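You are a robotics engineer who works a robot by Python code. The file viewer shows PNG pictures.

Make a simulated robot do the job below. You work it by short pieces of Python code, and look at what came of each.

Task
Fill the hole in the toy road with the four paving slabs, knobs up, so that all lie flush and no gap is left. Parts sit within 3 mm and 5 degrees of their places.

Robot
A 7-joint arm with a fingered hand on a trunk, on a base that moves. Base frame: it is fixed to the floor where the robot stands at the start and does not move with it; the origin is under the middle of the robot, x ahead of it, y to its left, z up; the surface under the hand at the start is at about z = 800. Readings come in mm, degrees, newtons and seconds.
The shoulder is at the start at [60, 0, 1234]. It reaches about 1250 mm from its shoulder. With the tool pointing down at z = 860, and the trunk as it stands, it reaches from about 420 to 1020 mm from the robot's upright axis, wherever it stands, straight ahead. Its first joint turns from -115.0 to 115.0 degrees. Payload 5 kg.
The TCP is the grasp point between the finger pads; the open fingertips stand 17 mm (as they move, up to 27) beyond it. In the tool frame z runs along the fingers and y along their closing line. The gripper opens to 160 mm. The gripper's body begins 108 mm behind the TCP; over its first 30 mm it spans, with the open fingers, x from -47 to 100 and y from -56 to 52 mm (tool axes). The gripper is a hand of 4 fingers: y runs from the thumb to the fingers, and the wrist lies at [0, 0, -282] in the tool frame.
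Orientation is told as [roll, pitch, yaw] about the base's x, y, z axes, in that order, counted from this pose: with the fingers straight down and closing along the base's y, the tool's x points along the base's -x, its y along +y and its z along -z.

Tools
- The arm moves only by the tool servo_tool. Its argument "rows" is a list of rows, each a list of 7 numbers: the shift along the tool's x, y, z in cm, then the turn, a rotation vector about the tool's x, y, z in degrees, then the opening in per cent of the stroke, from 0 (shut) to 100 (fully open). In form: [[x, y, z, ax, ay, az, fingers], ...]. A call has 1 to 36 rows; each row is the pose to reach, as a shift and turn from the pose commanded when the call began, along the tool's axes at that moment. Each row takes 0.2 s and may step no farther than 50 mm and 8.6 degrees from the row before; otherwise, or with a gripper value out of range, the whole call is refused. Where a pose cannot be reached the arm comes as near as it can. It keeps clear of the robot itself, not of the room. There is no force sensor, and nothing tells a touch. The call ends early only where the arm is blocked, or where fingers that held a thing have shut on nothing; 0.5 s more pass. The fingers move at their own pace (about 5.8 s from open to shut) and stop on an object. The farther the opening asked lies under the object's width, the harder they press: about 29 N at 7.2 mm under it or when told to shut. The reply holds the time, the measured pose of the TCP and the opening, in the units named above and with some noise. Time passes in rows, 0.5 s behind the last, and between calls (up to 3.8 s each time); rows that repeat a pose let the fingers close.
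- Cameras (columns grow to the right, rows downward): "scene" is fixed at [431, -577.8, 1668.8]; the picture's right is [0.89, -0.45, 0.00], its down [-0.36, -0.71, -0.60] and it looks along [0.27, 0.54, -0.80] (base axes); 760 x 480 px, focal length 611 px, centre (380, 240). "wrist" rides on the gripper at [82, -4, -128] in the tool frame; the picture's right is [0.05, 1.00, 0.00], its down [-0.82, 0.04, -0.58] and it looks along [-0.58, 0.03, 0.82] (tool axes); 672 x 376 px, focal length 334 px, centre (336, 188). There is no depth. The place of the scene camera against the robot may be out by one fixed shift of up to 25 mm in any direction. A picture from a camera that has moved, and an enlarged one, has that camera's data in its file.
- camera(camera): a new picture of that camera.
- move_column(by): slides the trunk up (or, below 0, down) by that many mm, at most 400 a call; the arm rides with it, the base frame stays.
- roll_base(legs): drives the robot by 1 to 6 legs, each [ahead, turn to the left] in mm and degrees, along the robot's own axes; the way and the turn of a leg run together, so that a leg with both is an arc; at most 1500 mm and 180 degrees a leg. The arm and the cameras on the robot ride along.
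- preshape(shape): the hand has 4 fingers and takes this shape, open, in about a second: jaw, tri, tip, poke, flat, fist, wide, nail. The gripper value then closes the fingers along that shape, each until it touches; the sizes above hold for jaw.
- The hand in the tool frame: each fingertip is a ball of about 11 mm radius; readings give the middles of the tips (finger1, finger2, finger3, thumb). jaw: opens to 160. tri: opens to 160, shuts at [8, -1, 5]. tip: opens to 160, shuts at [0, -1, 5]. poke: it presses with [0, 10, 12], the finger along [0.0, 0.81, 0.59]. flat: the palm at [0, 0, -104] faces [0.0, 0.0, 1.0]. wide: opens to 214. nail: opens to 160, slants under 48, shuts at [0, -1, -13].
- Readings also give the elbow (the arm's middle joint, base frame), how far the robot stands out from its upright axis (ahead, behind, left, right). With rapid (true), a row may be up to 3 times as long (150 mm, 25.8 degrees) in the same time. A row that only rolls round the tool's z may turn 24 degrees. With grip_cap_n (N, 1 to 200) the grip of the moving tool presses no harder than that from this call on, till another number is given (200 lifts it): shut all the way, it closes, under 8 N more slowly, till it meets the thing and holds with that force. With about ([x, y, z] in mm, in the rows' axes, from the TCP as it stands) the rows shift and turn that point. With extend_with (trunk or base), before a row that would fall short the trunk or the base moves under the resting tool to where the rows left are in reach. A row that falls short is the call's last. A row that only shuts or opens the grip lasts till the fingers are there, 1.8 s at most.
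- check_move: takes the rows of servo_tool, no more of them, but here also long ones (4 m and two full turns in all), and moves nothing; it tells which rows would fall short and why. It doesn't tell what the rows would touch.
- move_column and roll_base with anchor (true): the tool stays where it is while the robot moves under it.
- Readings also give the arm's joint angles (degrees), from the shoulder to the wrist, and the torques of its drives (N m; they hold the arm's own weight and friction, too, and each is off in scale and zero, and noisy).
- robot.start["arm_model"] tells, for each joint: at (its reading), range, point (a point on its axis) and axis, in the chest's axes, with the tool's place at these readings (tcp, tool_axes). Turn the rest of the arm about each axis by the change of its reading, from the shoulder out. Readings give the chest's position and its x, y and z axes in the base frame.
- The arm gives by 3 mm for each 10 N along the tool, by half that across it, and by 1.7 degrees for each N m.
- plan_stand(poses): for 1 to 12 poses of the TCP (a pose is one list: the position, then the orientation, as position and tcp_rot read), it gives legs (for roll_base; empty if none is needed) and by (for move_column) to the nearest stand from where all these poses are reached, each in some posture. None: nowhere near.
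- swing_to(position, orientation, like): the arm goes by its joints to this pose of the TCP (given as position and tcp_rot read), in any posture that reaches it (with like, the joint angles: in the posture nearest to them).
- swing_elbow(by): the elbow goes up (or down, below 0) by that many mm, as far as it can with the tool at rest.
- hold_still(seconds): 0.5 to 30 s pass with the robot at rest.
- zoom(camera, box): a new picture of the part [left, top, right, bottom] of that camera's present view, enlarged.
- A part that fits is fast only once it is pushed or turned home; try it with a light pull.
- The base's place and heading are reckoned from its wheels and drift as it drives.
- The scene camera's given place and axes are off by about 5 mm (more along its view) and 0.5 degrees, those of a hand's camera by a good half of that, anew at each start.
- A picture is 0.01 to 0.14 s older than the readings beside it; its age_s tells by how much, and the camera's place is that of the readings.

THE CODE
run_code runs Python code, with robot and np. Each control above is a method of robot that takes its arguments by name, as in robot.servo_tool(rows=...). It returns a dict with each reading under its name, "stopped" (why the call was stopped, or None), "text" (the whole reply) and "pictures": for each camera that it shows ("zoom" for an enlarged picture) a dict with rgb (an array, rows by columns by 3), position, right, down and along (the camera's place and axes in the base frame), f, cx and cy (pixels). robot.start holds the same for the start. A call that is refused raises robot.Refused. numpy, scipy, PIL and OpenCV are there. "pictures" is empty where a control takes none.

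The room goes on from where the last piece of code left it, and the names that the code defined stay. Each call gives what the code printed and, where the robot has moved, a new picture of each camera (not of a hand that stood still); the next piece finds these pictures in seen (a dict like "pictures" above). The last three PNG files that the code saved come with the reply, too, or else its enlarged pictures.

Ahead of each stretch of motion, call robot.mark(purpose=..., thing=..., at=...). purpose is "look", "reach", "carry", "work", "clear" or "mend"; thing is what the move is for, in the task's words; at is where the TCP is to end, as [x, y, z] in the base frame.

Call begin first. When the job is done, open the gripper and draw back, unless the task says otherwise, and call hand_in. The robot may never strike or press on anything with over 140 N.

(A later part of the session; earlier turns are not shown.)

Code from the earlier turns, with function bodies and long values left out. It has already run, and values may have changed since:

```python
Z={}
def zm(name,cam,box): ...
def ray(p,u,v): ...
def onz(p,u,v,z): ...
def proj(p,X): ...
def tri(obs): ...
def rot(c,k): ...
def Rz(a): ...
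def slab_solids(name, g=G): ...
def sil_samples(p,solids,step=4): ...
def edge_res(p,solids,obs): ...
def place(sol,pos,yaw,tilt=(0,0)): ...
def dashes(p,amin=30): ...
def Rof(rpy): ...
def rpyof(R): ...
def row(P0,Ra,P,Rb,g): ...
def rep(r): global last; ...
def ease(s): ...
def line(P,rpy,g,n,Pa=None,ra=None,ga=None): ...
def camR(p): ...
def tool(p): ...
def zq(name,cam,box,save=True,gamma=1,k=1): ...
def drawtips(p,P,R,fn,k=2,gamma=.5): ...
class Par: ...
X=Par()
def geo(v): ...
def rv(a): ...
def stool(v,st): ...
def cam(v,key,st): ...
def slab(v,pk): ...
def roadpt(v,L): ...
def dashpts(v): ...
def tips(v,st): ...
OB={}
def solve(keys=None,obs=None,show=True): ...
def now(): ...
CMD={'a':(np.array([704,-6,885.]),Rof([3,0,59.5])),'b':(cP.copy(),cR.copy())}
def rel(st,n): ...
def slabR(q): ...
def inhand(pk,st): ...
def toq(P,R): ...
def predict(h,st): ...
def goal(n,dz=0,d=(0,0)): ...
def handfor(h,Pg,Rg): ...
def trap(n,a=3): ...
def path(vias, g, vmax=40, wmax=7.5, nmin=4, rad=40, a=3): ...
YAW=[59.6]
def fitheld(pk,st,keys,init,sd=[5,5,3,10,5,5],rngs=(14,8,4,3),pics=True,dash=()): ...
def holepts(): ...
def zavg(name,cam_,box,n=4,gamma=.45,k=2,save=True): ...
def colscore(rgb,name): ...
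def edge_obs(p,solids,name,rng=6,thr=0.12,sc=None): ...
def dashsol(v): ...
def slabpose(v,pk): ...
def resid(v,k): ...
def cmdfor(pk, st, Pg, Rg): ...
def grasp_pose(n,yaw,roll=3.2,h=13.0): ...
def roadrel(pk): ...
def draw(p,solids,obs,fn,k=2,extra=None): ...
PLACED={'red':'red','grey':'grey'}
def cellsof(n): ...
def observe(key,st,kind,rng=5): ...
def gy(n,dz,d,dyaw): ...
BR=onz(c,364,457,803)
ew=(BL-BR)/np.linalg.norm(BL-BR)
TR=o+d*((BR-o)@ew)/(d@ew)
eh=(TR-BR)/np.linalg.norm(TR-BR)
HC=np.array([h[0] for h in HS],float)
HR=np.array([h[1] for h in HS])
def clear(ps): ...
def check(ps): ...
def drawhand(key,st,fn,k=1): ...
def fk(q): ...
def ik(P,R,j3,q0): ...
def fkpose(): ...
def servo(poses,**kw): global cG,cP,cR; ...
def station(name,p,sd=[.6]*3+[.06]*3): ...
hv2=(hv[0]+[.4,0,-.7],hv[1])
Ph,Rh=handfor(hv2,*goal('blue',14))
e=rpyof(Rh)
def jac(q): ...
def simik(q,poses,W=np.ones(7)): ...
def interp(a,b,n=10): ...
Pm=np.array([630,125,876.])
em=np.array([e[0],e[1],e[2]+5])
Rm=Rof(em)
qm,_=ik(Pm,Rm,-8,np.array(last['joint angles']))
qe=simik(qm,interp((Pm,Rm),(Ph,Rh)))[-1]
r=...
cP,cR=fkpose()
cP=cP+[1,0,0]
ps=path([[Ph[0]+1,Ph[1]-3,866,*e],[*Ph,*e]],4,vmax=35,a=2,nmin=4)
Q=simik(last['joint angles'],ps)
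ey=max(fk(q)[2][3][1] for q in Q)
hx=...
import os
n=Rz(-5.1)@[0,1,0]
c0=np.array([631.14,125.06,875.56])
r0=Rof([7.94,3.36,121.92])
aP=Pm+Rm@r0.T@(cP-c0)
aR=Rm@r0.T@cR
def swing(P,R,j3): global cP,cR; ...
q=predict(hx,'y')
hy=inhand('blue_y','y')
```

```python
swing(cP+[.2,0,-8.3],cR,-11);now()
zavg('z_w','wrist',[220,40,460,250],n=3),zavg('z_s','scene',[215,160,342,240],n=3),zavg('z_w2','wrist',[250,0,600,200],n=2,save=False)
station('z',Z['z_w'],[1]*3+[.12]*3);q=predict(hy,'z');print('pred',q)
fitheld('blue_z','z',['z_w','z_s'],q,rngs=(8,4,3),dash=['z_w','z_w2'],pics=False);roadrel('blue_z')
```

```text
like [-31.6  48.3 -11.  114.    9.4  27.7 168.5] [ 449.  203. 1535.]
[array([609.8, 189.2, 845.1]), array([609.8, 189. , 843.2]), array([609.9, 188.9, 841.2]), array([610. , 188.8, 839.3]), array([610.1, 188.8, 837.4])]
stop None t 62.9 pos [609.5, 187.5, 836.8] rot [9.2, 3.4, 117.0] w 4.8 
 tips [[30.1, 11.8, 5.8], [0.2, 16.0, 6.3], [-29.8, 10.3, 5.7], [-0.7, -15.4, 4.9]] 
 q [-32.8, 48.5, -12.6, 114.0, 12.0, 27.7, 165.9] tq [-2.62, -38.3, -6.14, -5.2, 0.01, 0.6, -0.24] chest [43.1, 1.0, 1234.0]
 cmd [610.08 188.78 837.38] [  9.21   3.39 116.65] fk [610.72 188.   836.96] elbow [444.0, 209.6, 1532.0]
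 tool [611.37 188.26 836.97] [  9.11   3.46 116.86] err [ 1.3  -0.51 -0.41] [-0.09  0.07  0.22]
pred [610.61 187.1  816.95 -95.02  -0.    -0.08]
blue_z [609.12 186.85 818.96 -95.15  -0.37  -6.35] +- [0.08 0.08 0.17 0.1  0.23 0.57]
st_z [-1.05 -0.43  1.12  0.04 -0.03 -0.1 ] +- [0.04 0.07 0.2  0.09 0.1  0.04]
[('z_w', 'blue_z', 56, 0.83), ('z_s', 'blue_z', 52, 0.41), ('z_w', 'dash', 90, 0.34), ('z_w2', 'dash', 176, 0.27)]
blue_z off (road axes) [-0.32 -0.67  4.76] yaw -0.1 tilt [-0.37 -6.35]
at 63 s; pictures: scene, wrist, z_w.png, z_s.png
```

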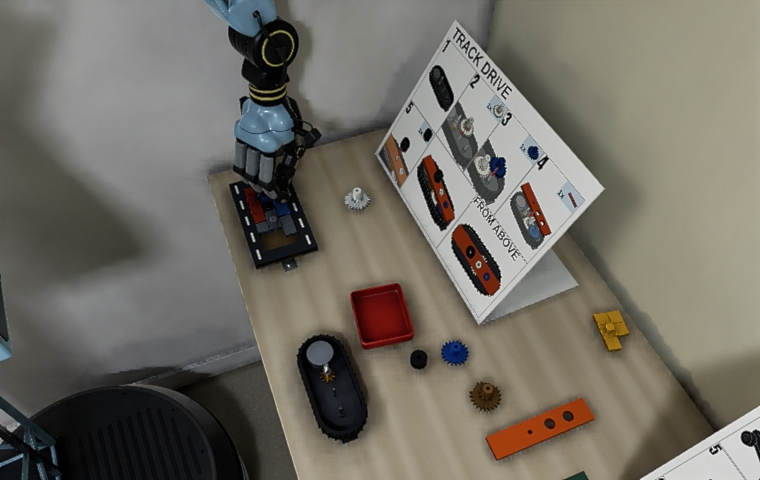

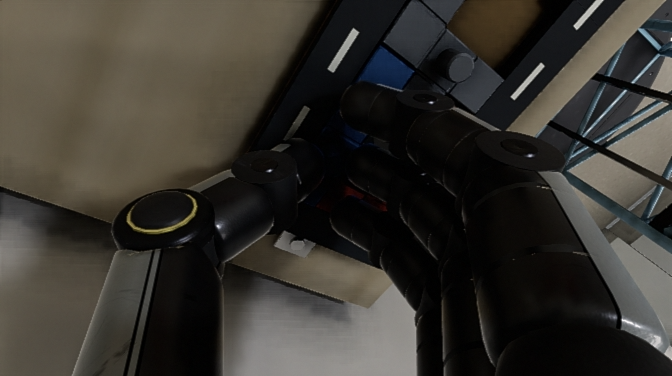

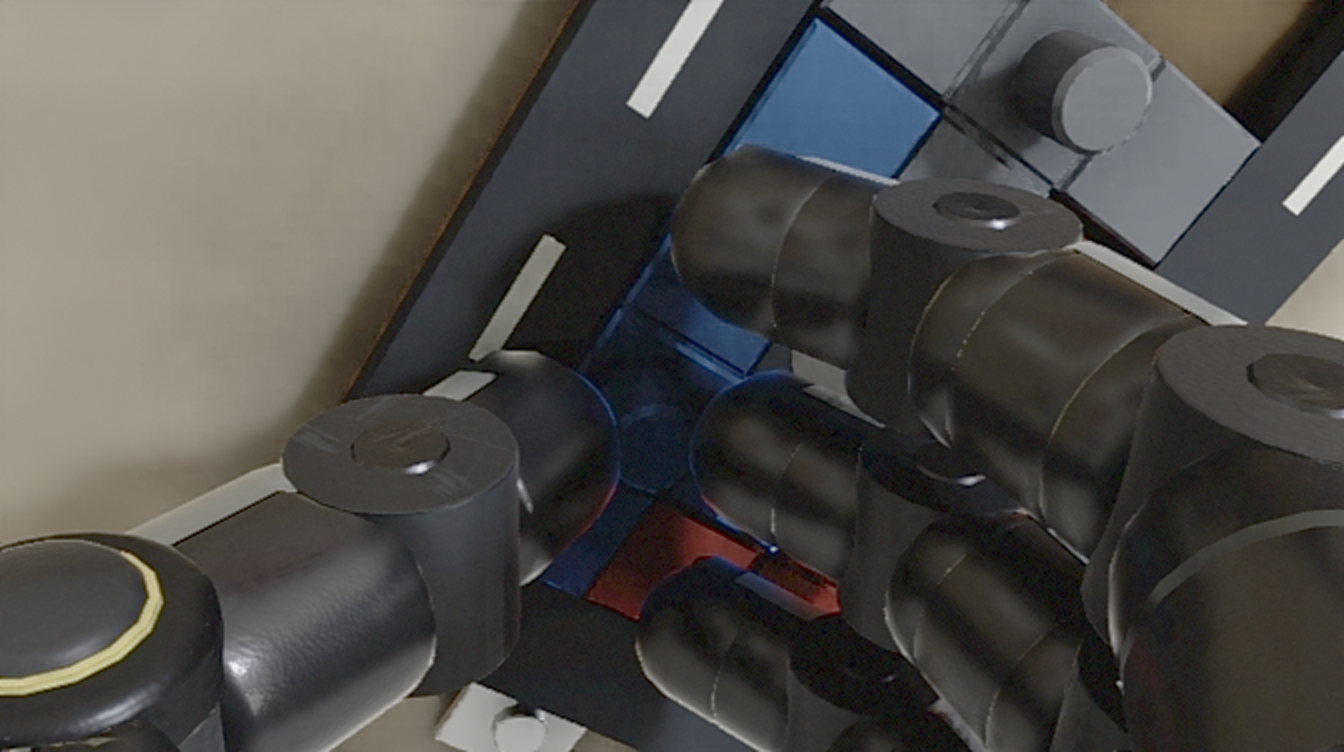

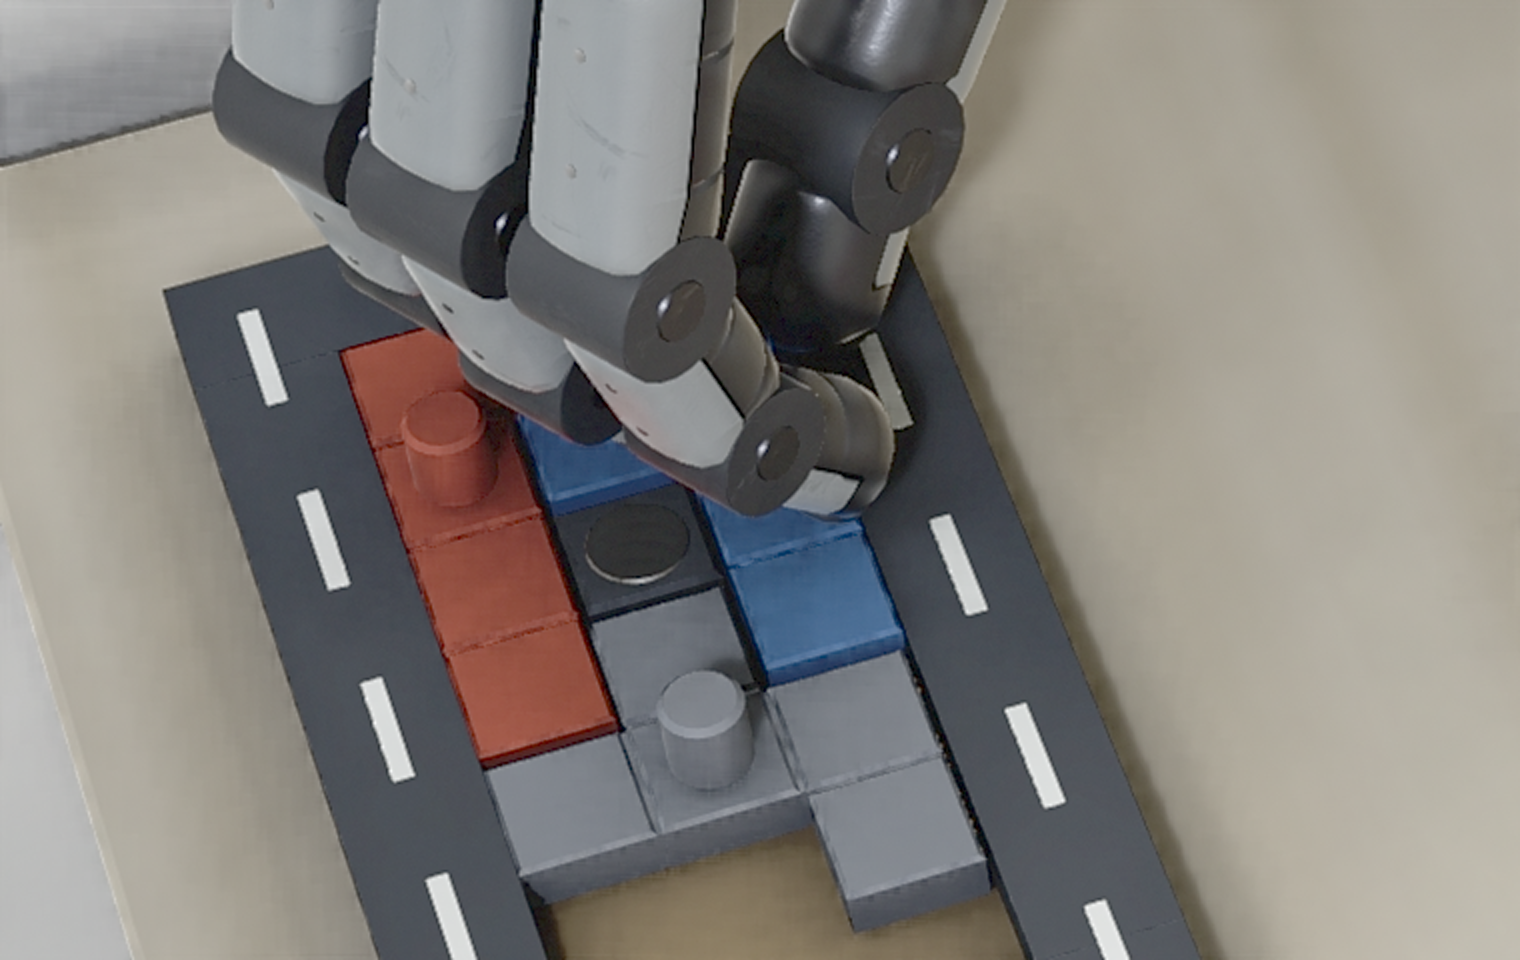

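```python
robot.mark(purpose='clear',thing='blue paving slab',at=[612,186,872])
servo([(cP+[0,0,-.8],cR,19)])
zavg('A_w','wrist',[220,40,460,250],n=3),zavg('A_s','scene',[215,160,342,240],n=3)
```

```text
stop None t 64.4 pos [609.6, 187.7, 836.9] rot [9.1, 3.4, 117.0] w 21.0 
 tips [[30.6, 20.0, 7.2], [-0.2, 21.6, 6.8], [-30.1, 19.9, 7.0], [-0.5, -24.2, 3.4]] 
 q [-33.8, 48.6, -13.8, 114.1, 14.0, 27.9, 164.2] tq [-2.44, -36.79, -5.86, -5.41, 0.0, 0.69, -0.18] chest [42.3, 0.4, 1232.5]
 cmd [610.08 188.78 836.58] [  9.21   3.39 116.65] fk [609.88 187.96 837.39] elbow [441.5, 213.6, 1529.9]
at 64 s; pictures: scene, wrist, A_w.png, A_s.png
```

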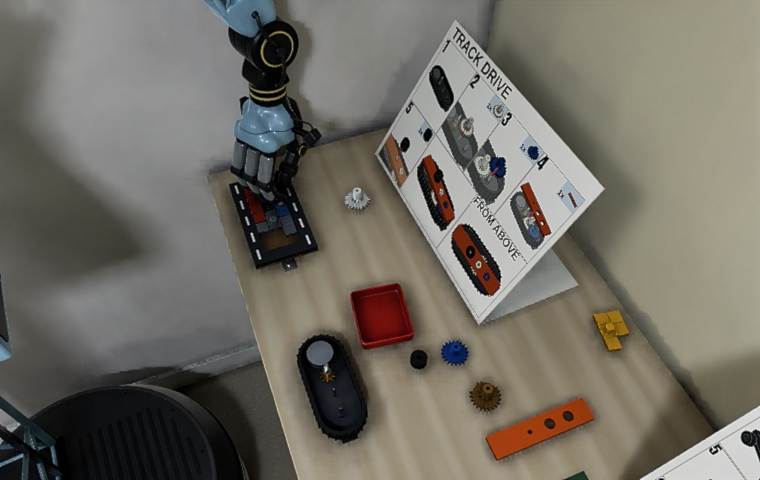

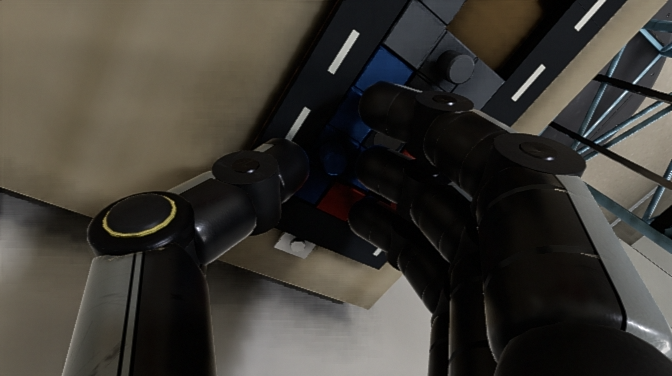

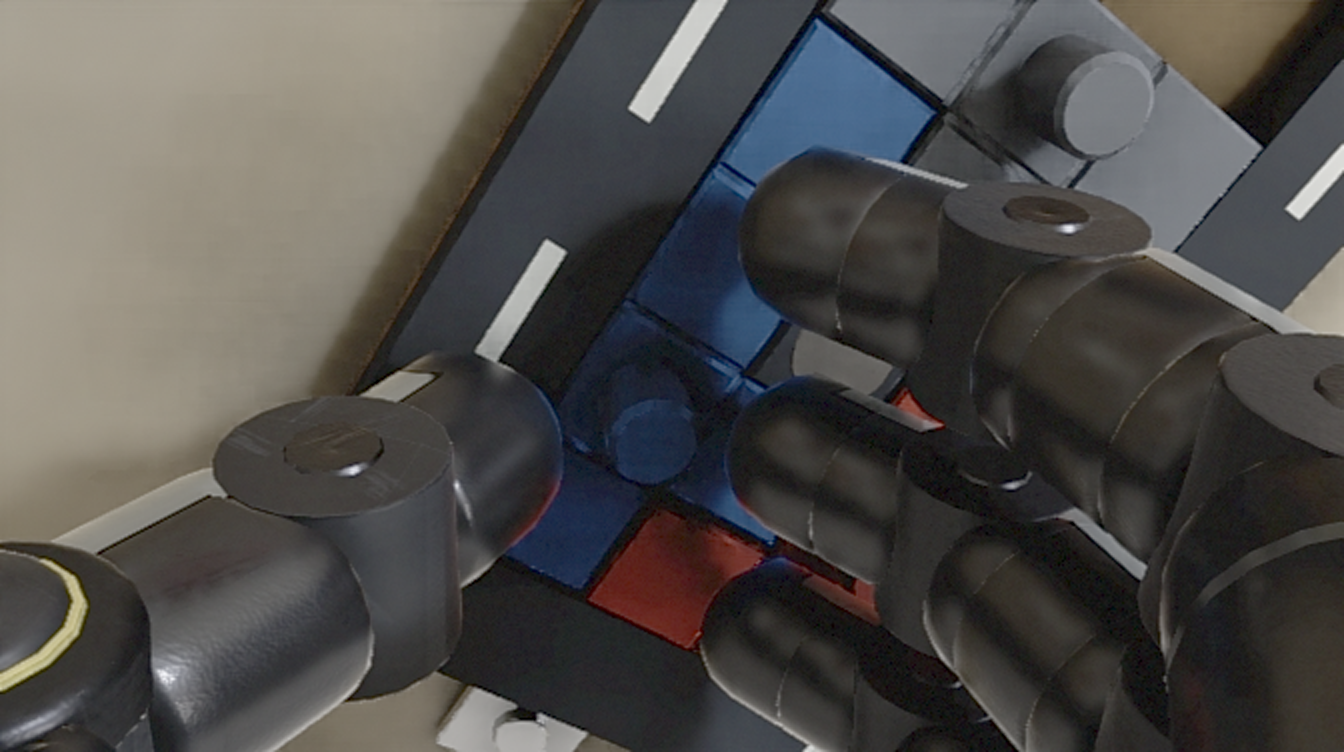

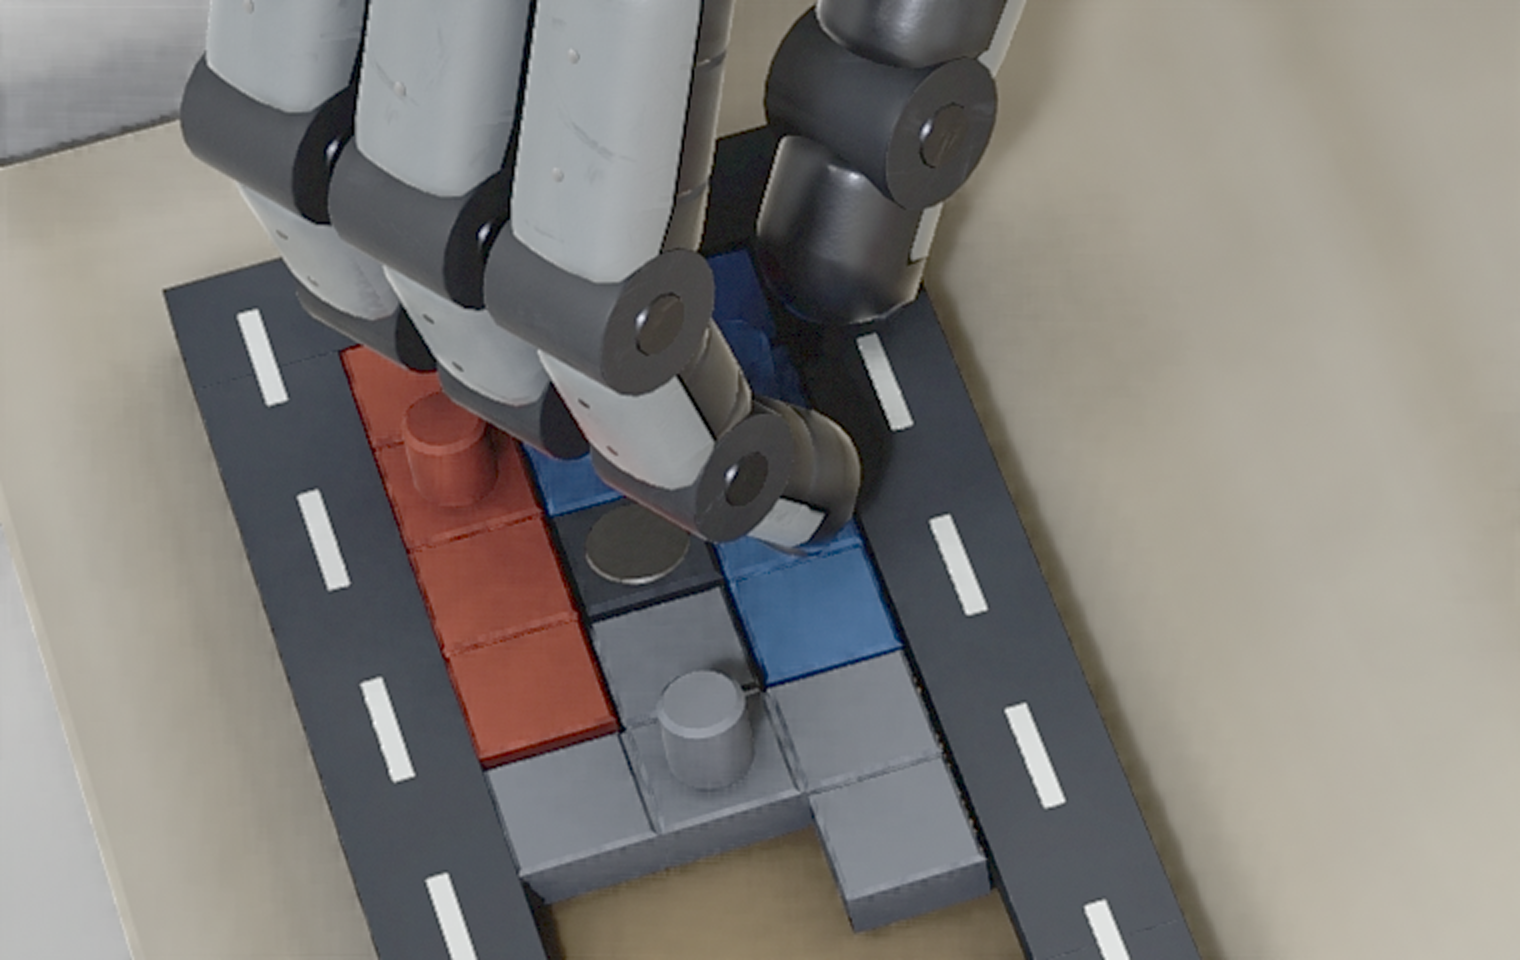

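```python
PLACED['blue']='blue'
for k in list(OB):
    if k[1]=='z': OB.pop(k)
Rn=Rof([0,0,-208]);ty=Rn[:,1]
K0=goal('grey',0,(-.55,-.8))[0];K1=goal('grey',0,(.35,1.0))[0]
zt_=814.4+14.2+6.2
Pa=np.array([*K0[:2],zt_])-[.3,0,0];Pb=np.array([*K1[:2],zt_])-[.3,0,0]-ty*(4.8+.4)
e0=rpyof(cR);e0[2]-=360
ps=[(cP+[0,0,9],Rof(e0+[0,0,2]),22),(cP+[-2,-6,22],Rof(e0+[-1.5,-.5,9]),24),(cP+[-10,-24,26],Rof(e0+[-4,-1.5,16.5]),24),(Pa+[9,22,27],Rof([3,1,-219.5]),24),(Pa+[2,5,23],Rof([1,0,-212]),24),(Pa+[0,0,14],Rn,24),(Pa+[0,0,5],Rn,24),(Pa*.75+Pb*.25,Rn,24),(Pa*.3+Pb*.7,Rn,24),(Pb,Rn,24)]
Q=simik(last['joint angles'],ps);print([fk(q)[2][3].round() for q in Q],Q[:,6]);print(Pa,Pb)
robot.mark(purpose='work',thing='grey paving slab',at=[float(x) for x in Pb])
servo(ps);now()
zavg('B_w','wrist',[220,40,460,250],n=3),zavg('B_s','scene',[212,180,339,260],n=3),zavg('B_w2','wrist',[100,0,600,300],n=2,save=False)
station('B',Z['B_w'],[1]*3+[.12]*3)
fitheld('grey_B','B',['B_w'],toq(*gy('grey',.2,(0,.5),0)),sd=[3,3,.1,3,.1,.1],rngs=(8,4,3),dash=['B_w','B_w2'],pics=False);roadrel('grey_B')
```

```text
[array([ 438.,  214., 1539.]), array([ 431.,  201., 1555.]), array([ 433.,  172., 1569.]), array([ 439.,  139., 1578.]), array([ 449.,  104., 1581.]), array([ 458.,   92., 1576.]), array([ 464.,   94., 1569.]), array([ 468.,   96., 1564.]), array([ 468.,   98., 1564.]), array([ 467.,   99., 1563.])] [163.42 158.15 150.44 142.66 134.99 131.67 131.66 131.76 131.94 132.06]
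[580.86 122.93 834.8 ] [584.35 129.24 834.8 ]
stop None t 66.9 pos [583.7, 126.6, 834.7] rot [0.1, 0.1, 152.1] w 22.3 
 tips [[29.5, 21.8, 7.3], [0.3, 23.6, 6.8], [-30.1, 22.0, 7.4], [0.4, -24.8, 4.5]] 
 q [-16.7, 44.0, -2.0, 126.3, 8.0, 9.9, 125.1] tq [-2.8, -33.53, -3.12, -4.29, 0.3, 0.49, -0.2] chest [42.3, 0.3, 1232.8]
 cmd [584.35 129.24 834.8 ] [  0.   0. 152.] fk [584.05 128.08 834.61] elbow [465.0, 107.3, 1563.0]
 tool [585.49 127.19 834.61] [ -0.08   0.2  152.28] err [ 1.14 -2.05 -0.19] [-0.08  0.2   0.28]
grey_B [580.88 122.63 814.44 -94.82   0.05   0.03] +- [0.13 0.09 0.1  0.2  0.1  0.1 ]
st_B [ 0.07 -1.32  0.26 -0.07  0.05 -0.02] +- [0.03 0.06 0.12 0.08 0.07 0.03]
[('B_w', 'grey_B', 39, 1.88), ('B_w', 'dash', 194, 0.36), ('B_w2', 'dash', 221, 0.3)]
grey_B off (road axes) [-0.8  -1.12  0.24] yaw 0.23 tilt [0.05 0.03]
at 67 s; pictures: scene, wrist, B_w.png, B_s.png
```

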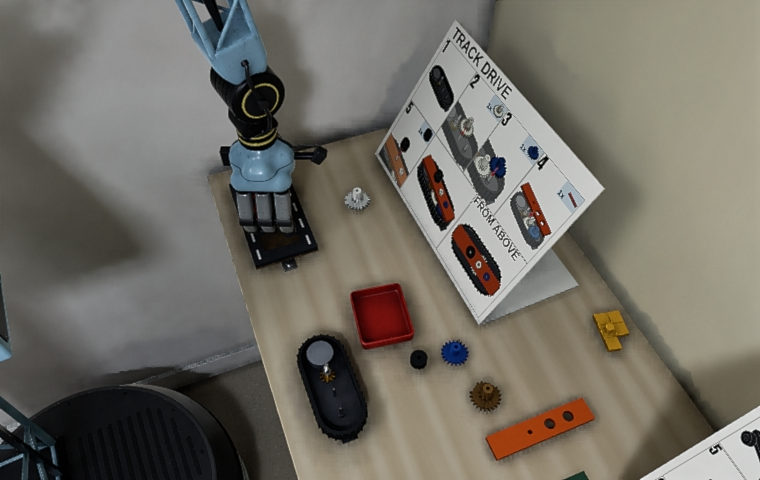

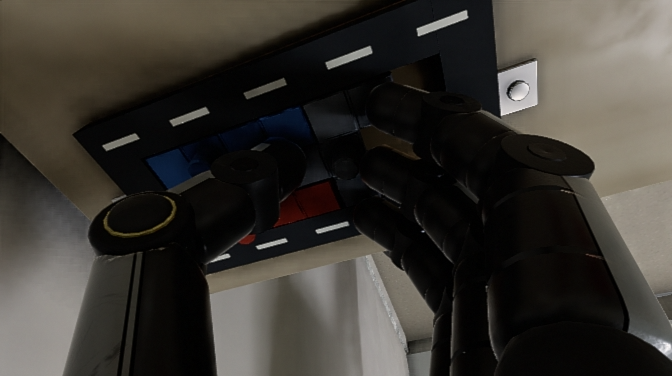

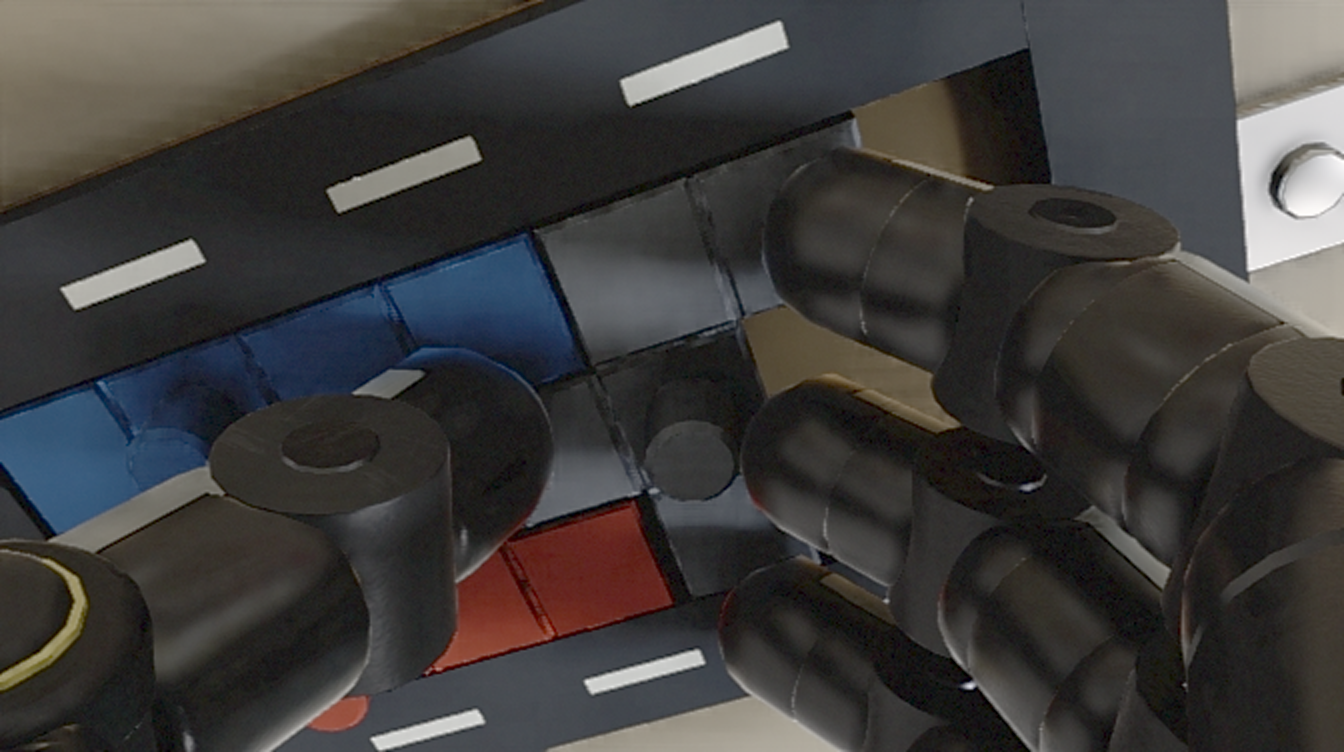

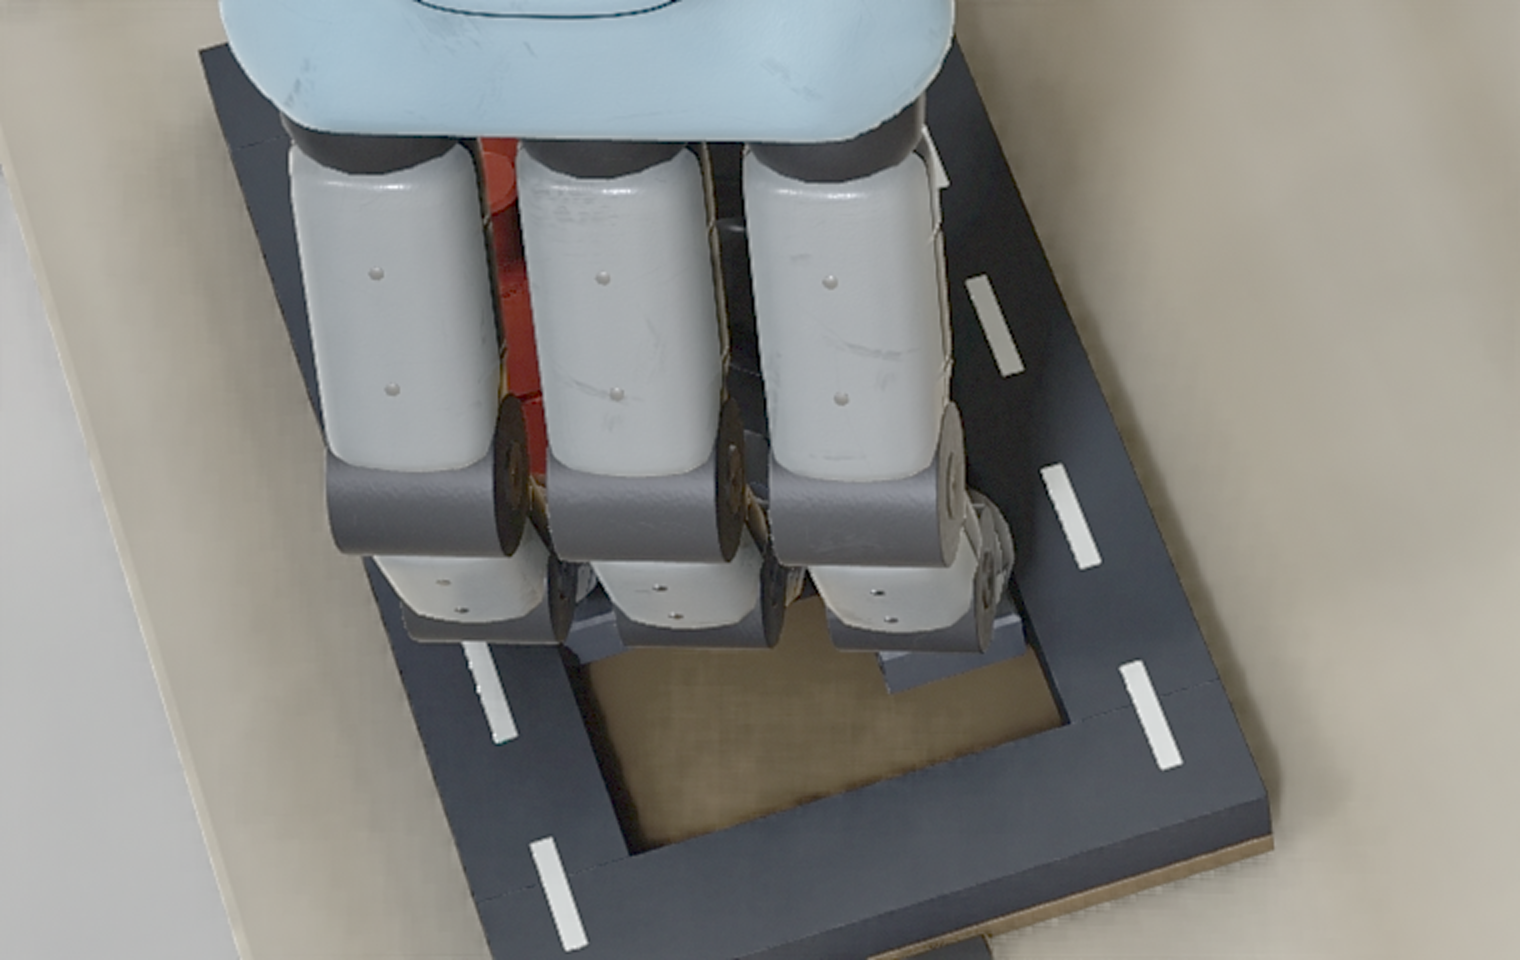

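```python
d=np.array([.53,.85,0]);servo([(cP+d*1.8,cR,24),(cP+d*3.2,cR,24)]);now()
zavg('C_w','wrist',[220,40,460,250],n=3),zavg('C_s','scene',[212,180,339,260],n=3),zavg('C_w2','wrist',[100,0,600,300],n=2,save=False)
station('C',Z['C_w'],[1]*3+[.12]*3)
fitheld('grey_C','C',['C_w','C_s'],toq(*gy('grey',.2,(0,.5),0)),sd=[3,3,.1,3,.1,.1],rngs=(8,4,3),dash=['C_w','C_w2'],pics=False);roadrel('grey_C')
```

```text
stop None t 67.8 pos [586.1, 131.0, 834.8] rot [0.1, 0.1, 152.1] w 22.4 
 tips [[29.5, 21.8, 7.3], [0.3, 23.6, 6.8], [-30.1, 22.0, 7.4], [0.4, -24.8, 4.5]] 
 q [-17.1, 44.0, -2.1, 126.1, 8.2, 10.1, 125.3] tq [-2.3, -34.32, -2.89, -3.75, 0.05, 0.44, -0.12] chest [42.3, 0.3, 1232.8]
 cmd [586.05 131.96 834.8 ] [  0.   0. 152.] fk [584.9  131.1  835.06] elbow [462.5, 106.0, 1562.9]
 tool [586.88 130.85 836.05] [ -0.07   0.1  152.14] err [ 0.83 -1.11  1.25] [-0.07  0.1   0.14]
grey_C [582.34 124.43 814.52 -95.4   -0.02  -0.03] +- [0.08 0.06 0.08 0.11 0.09 0.09]
st_C [-0.25 -1.13  0.15 -0.01  0.01  0.02] +- [0.03 0.05 0.11 0.08 0.07 0.03]
[('C_w', 'grey_C', 39, 1.35), ('C_s', 'grey_C', 56, 1.26), ('C_w', 'dash', 198, 0.22), ('C_w2', 'dash', 225, 0.36)]
grey_C off (road axes) [0.5  0.79 0.32] yaw -0.35 tilt [-0.02 -0.03]
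at 68 s; pictures: scene, wrist, C_w.png, C_s.png
```

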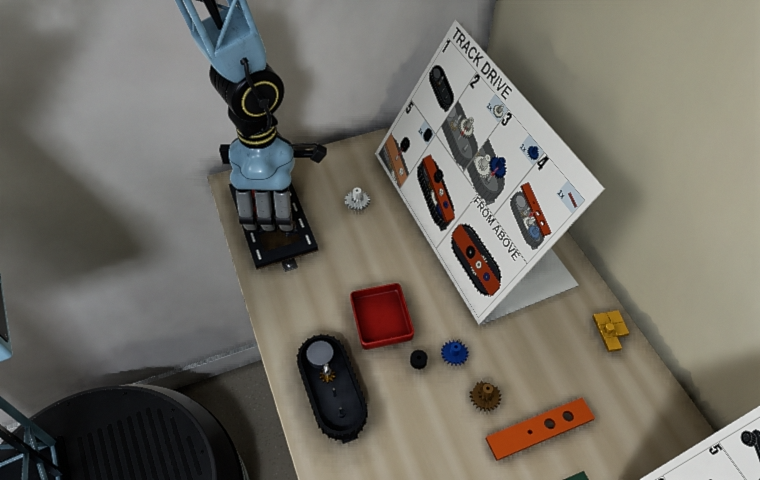

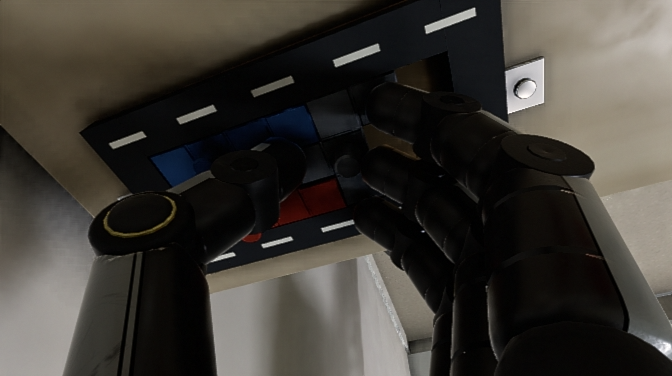

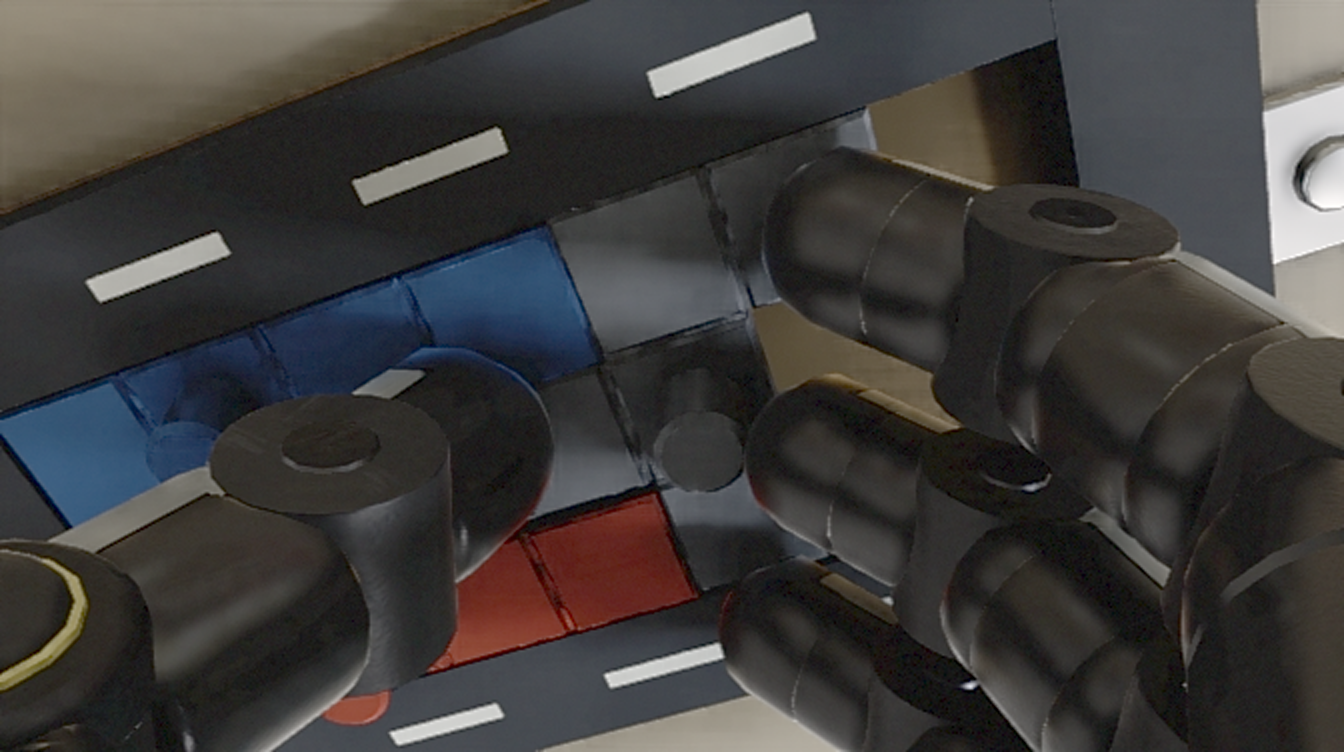

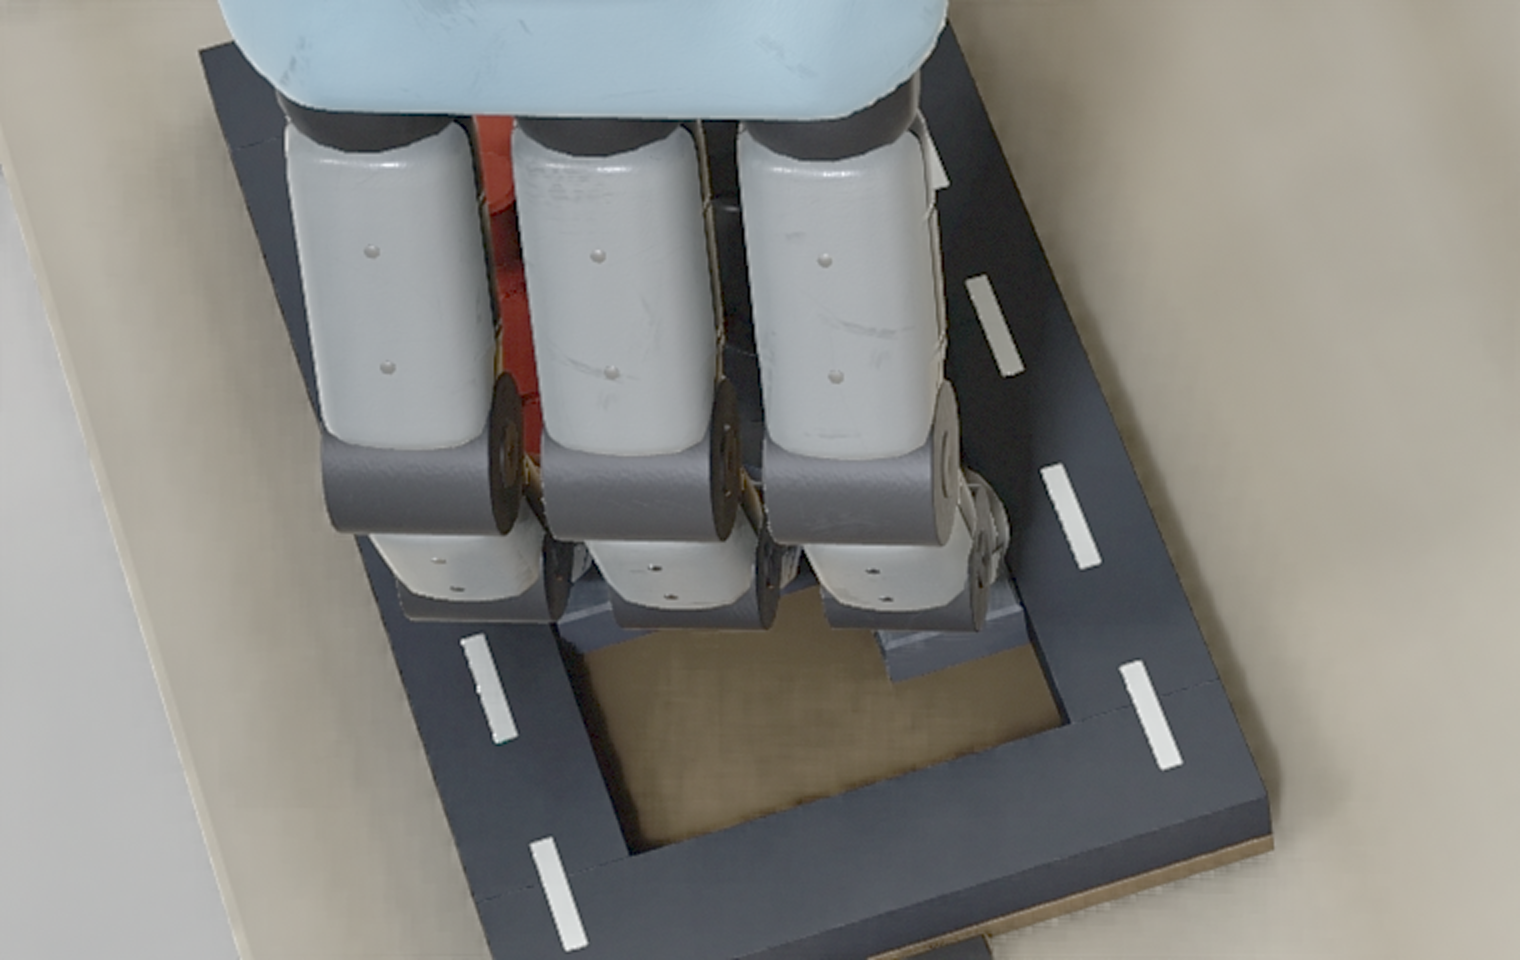

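```python
c=cam(X.v,'wall','0');a=onz(c,648,239,0);b=onz(c,305,358,0);print(a,b,np.degrees(np.arctan2(*(a-b)[1::-1])),a@n,b@n)
zavg('corner','scene',[430,0,600,110],n=3,gamma=1,k=1)
zavg('back','scene',[540,220,760,480],n=2,gamma=.7,k=2)
m=Rz(-5.1)@[1,0,0];c=cam(X.v,'full','0')
for q in[(208,176),(570,235),(712,428),(299,478)]: P=onz(c,*q,802);print(P,P@m,P@n)
```

```text
[494.66 308.75   0.  ] [241.24 329.96   0.  ] -4.7849042746504304 351.50192601698126 350.1033745358096
[509.19 299.35 802.  ] 480.56643632695796 343.4242120893429
[1048.2  -127.23  802.  ] 1055.3628476096094 -33.54946054305805
[1017.41 -504.71  802.  ] 1058.2469691318897 -412.2702529626938
[ 455.11 -303.9   802.  ] 480.32652170359506 -262.2358218173783
at 68 s; pictures: corner.png, back.png
```

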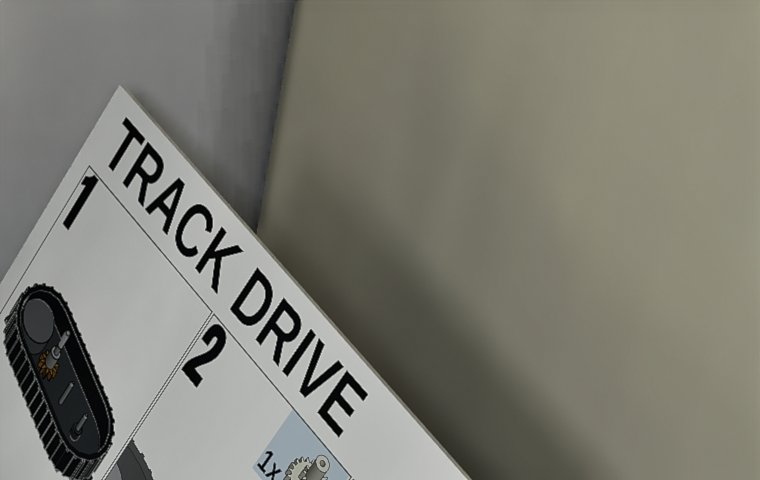

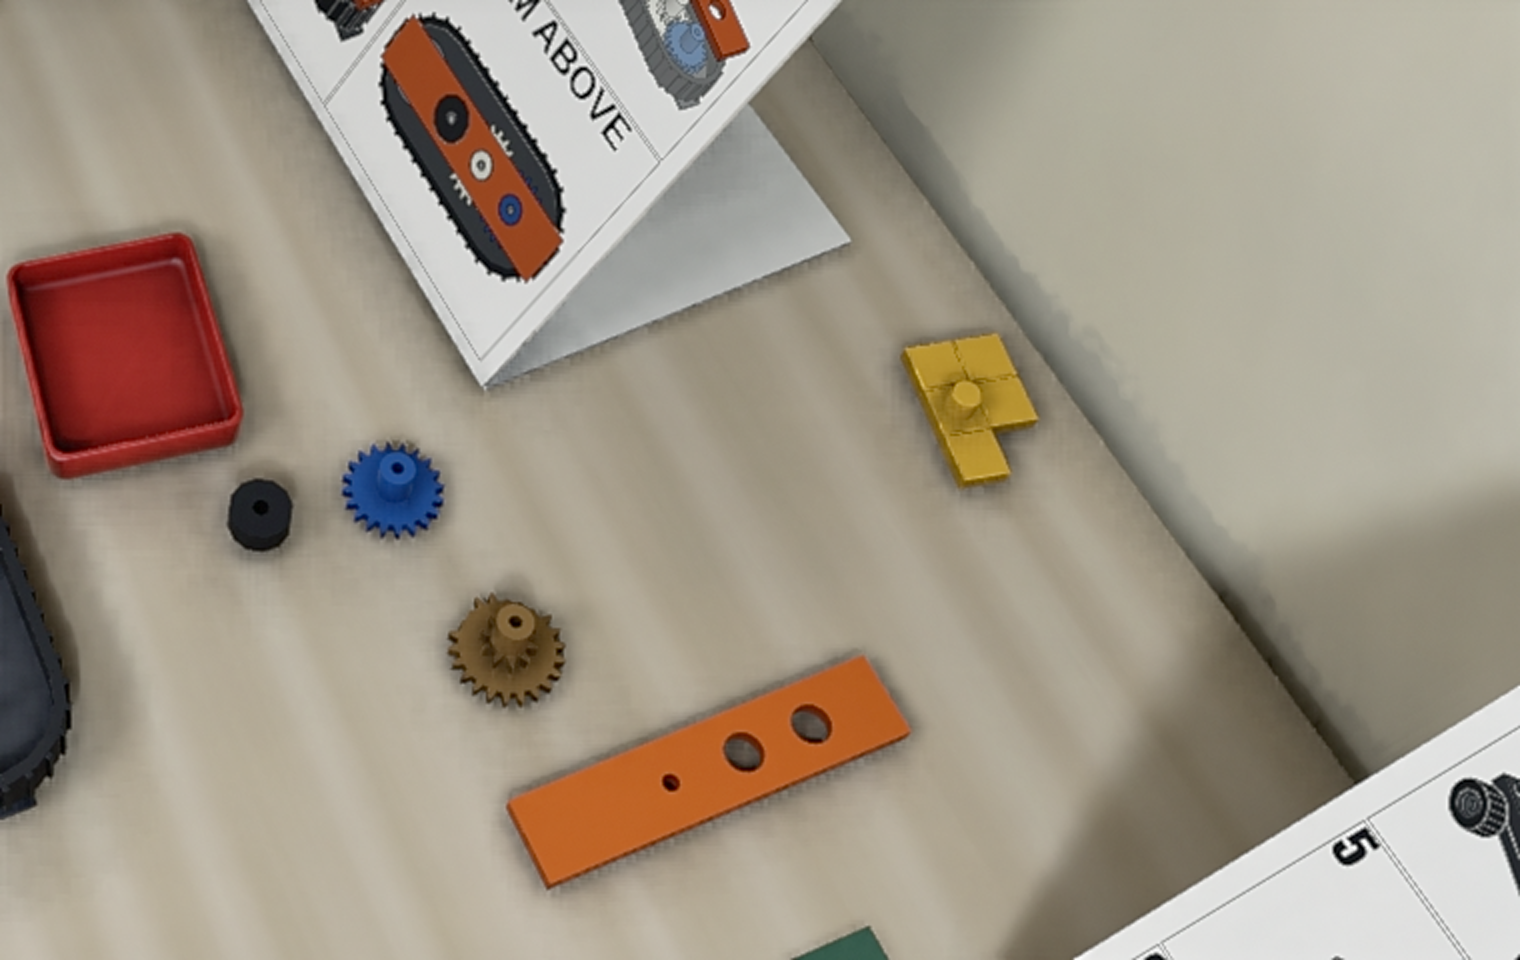

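```python
c=cam(X.v,'corner','0')
for q in[(297,3),(278,115),(259,228)]:
    o,d=ray(c,*q)
    for nn in(360,365): P=o+d*(nn-o@n)/(d@n);print(nn,P,P@m)
# finger knuckle, from two views
for st,key,q in[('b','b_s',(305,457))]:
    o,d=ray(cam(X.v,key,st),q[0]/2,q[1]/2);P,R=stool(X.v,st);o=R.T@(o-P);d=R.T@d;print('PIP cap',o+d*(42-o[0])/d[0])
    o,d=ray(cam(X.v,key,st),222/2,440/2);o=R.T@(o-P);d=R.T@d;print('PIP outer',o+d*(41-o[0])/d[0])
    o,d=ray(cam(X.v,key,st),1278/2,370/2);o=R.T@(o-P);d=R.T@d;print('thumb outer',o+d*(13-o[0])/d[0])
print(X.v['yellow'][:2]@m[:2])
for yy in(-16,-30,-45,-55,-62,-70,-80,-95,-110,-125,-140,-150):
    Pg,Rg=grasp_pose('yellow',yy,4.5,12.3);C=HC@Rg.T+Pg;w=C@m+HR;print(yy,clear([(Pg,Rg,0),(Pg+[0,0,20],Rg,0)]),'reaches m',w.max().round(),w.argmax(),'wrist',w[-1].round())
```

```text
360 [1102.09  263.07 1030.68] 1074.3432955475594
365 [1105.79  267.76 1027.05] 1077.6079151326514
360 [1102.03  263.08  976.37] 1074.2816343399063
365 [1105.73  267.77  972.44] 1077.5459077720764
360 [1102.05  263.08  917.2 ] 1074.3057272544668
365 [1105.75  267.77  912.94] 1077.5701359391412
PIP cap [ 42.    55.16 -51.24]
PIP outer [ 41.    66.41 -52.01]
thumb outer [ 13.   -74.15 -51.67]
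1002.78820356197
-16 [(64, 18), (59, 18)] reaches m 1077.0 19 wrist 1059.0
-30 [(50, 16), (51, 16)] reaches m 1070.0 19 wrist 1054.0
-45 [(30, 16), (29, 16)] reaches m 1078.0 2 wrist 1049.0
-55 [(20, 16), (17, 16)] reaches m 1082.0 2 wrist 1046.0
-62 [(17, 16), (12, 16)] reaches m 1083.0 2 wrist 1045.0
-70 [(19, 16), (11, 16)] reaches m 1084.0 2 wrist 1043.0
-80 [(28, 16), (18, 16)] reaches m 1082.0 2 wrist 1042.0
-95 [(45, 22), (36, 16)] reaches m 1076.0 2 wrist 1041.0
-110 [(40, 22), (44, 18)] reaches m 1082.0 10 wrist 1042.0
-125 [(36, 22), (42, 18)] reaches m 1084.0 10 wrist 1044.0
-140 [(32, 22), (41, 21)] reaches m 1080.0 10 wrist 1047.0
-150 [(31, 22), (40, 21)] reaches m 1084.0 16 wrist 1050.0
at 68 s; pictures: none, as the robot has not moved
```

```python
for i in(2,6,10): HC[i,1:]=[55,-51];HR[i]=17
def wallgap(ps):
    out=[]
    for P,R,g in ps:
        K=np.array([[x,55,-51] for x in(-42.5,42.5)])@R.T+P
        w=np.delete((HC@R.T+P)@m+HR,[2,6,10]);out.append(int(1075-max(w.max(),(K@m).max()+12)))
    return out
yy=-95.1;Pg,Rg=grasp_pose('yellow',yy,7,11.5);Pg+=[-1.4,1.8,0];print(Pg,wallgap([(Pg,Rg,0)]),clear([(Pg,Rg,0)]))
YAW[0]=-208
ps=path([[cP[0]-3,cP[1]-6,878,0,0,-205],[690,-270,895,5,0,-118],[800,-358,888,7,0,yy],[962,-356,858,7,0,yy],[*(Pg+[-3,0,19]),7,0,yy]],22,rad=50)
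cl=clear(ps);wg=wallgap(ps);Q=simik(last['joint angles'],ps);E=np.array([fk(q)[2][3] for q in Q])
print(len(ps),cl,wg,Q[-1]);print(E[::3].round(),(E@n).max());check(ps);print([p[0].round() for p in ps[-6:]])
def forearm(Q):
    out=[]
    for q in Q:
        pt=fk(q)[2];C=np.array([pt[4]*(1-s)+pt[5]*s for s in np.linspace(0,1,12)])-BR
        a=np.clip(C@ew,0,420);b=np.clip(C@eh,0,np.linalg.norm(TR-BR));out.append(int(np.linalg.norm(C-a[:,None]*ew-b[:,None]*eh,axis=1).min()-55))
    return out
print(forearm(Q))
if min(c[0] for c in cl)>=14 and min(wg)>=10 and min(forearm(Q))>20 and (E@n).max()<230:
    robot.mark(purpose='reach',thing='yellow paving slab',at=[float(x) for x in Pg])
    servo(ps);now()
    zavg('D_w','wrist',[200,40,480,240],n=2,save=False),zavg('D_s','scene',[550,280,677,360],n=2,save=False)
    station('D',Z['D_w'],[1.5,1.5,1,.08,.08,.2])
    L=[('D_w','D','yellow'),('D_w','D','tips'),('D_s','D','tips')]
    for rng in(14,6,3):
        for k in L: observe(*k,min(rng,6) if k[2]=='tips' else rng)
        solve(['st_D','tp_D'],L[:2] if rng>10 else L,show=rng==3)
    mid=rel('D','yellow');draw(cam(X.v,'D_w','D'),slab(X.v,'yellow'),OB[L[0]],'D_w.png')
    c=cam(X.v,'D_s','D');P,R=stool(X.v,'D');c['tips']=(tips(X.v,'D')-P)@R;drawtips(c,P,R,'D_s.png')
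```

```text
[ 977.48 -311.87  827.45] [13] [(40, 16)]
24 [(205, 16), (211, 8), (204, 8), (192, 8), (180, 8), (169, 8), (158, 8), (148, 8), (139, 8), (129, 9), (120, 9), (111, 9), (105, 9), (101, 9), (95, 9), (92, 9), (97, 9), (100, 16), (71, 16), (44, 16), (32, 16), (31, 16), (27, 16), (28, 16)] [402, 401, 390, 377, 365, 355, 347, 340, 335, 331, 321, 309, 298, 282, 258, 229, 200, 165, 128, 89, 52, 24, 18, 16] [ 33.79  75.52  33.02  52.66 -37.54  53.41   1.31]
[[ 457.  107. 1572.]
 [ 444.   49. 1598.]
 [ 449.  -32. 1595.]
 [ 440. -117. 1586.]
 [ 416. -207. 1566.]
 [ 408. -287. 1509.]
 [ 448. -310. 1423.]
 [ 515. -270. 1328.]] 147.28639209463324
every row is in reach
[array([ 858., -357.,  877.]), array([ 897., -357.,  870.]), array([ 935., -355.,  863.]), array([ 964., -342.,  855.]), array([ 972., -322.,  849.]), array([ 974., -312.,  846.])]
[311, 322, 321, 313, 305, 297, 290, 283, 277, 271, 265, 260, 254, 246, 233, 218, 204, 183, 157, 132, 111, 88, 67, 57]
stop None t 73.1 pos [972.9, -313.8, 847.1] rot [7.0, 0.0, -95.1] w 21.2 
 tips [[29.5, 21.8, 7.3], [0.3, 22.1, 5.8], [-30.2, 21.5, 7.2], [0.9, -23.7, 5.1]] 
 q [33.8, 75.3, 32.9, 52.8, -37.6, 53.5, 1.4] tq [-2.72, -51.65, 6.0, -10.49, 0.16, -0.04, -0.17] chest [42.2, 0.0, 1232.2]
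 cmd [ 974.48 -311.87  846.45] [  7.    0.  -95.1] fk [ 973.77 -313.3   848.56] elbow [525.0, -252.5, 1325.1]
 tool [ 974.6  -313.76  847.8 ] [  6.86   0.02 -95.1 ] err [ 0.12 -1.89  1.34] [-0.14  0.02 -0.  ]
st_D [ 1.6   0.19 -0.78  0.04  0.06  0.05] +- [0.07 0.14 0.2  0.08 0.08 0.11]
tp_D [ 21.39  21.91  21.3  -23.17   6.26   4.93] +- [0.11 0.09 0.09 0.11 0.19 0.33]
[('D_w', 'yellow', 86, 0.82), ('D_w', 'tips', 61, 0.4), ('D_s', 'tips', 38, 0.61)]
tool [ 976.5  -313.19  847.47] [  6.87  -0.03 -95.06] minus cmd [ 2.02 -1.32  1.02]
tips rel. knob foot
 [[ 22.27  28.41  32.92]
 [ 20.14  -1.52  33.  ]
 [ 16.88 -31.35  32.94]
 [-24.6    2.44  28.93]] mid [-2.23  0.46 30.96]
at 73 s; pictures: scene, wrist, D_w.png, D_s.png
```

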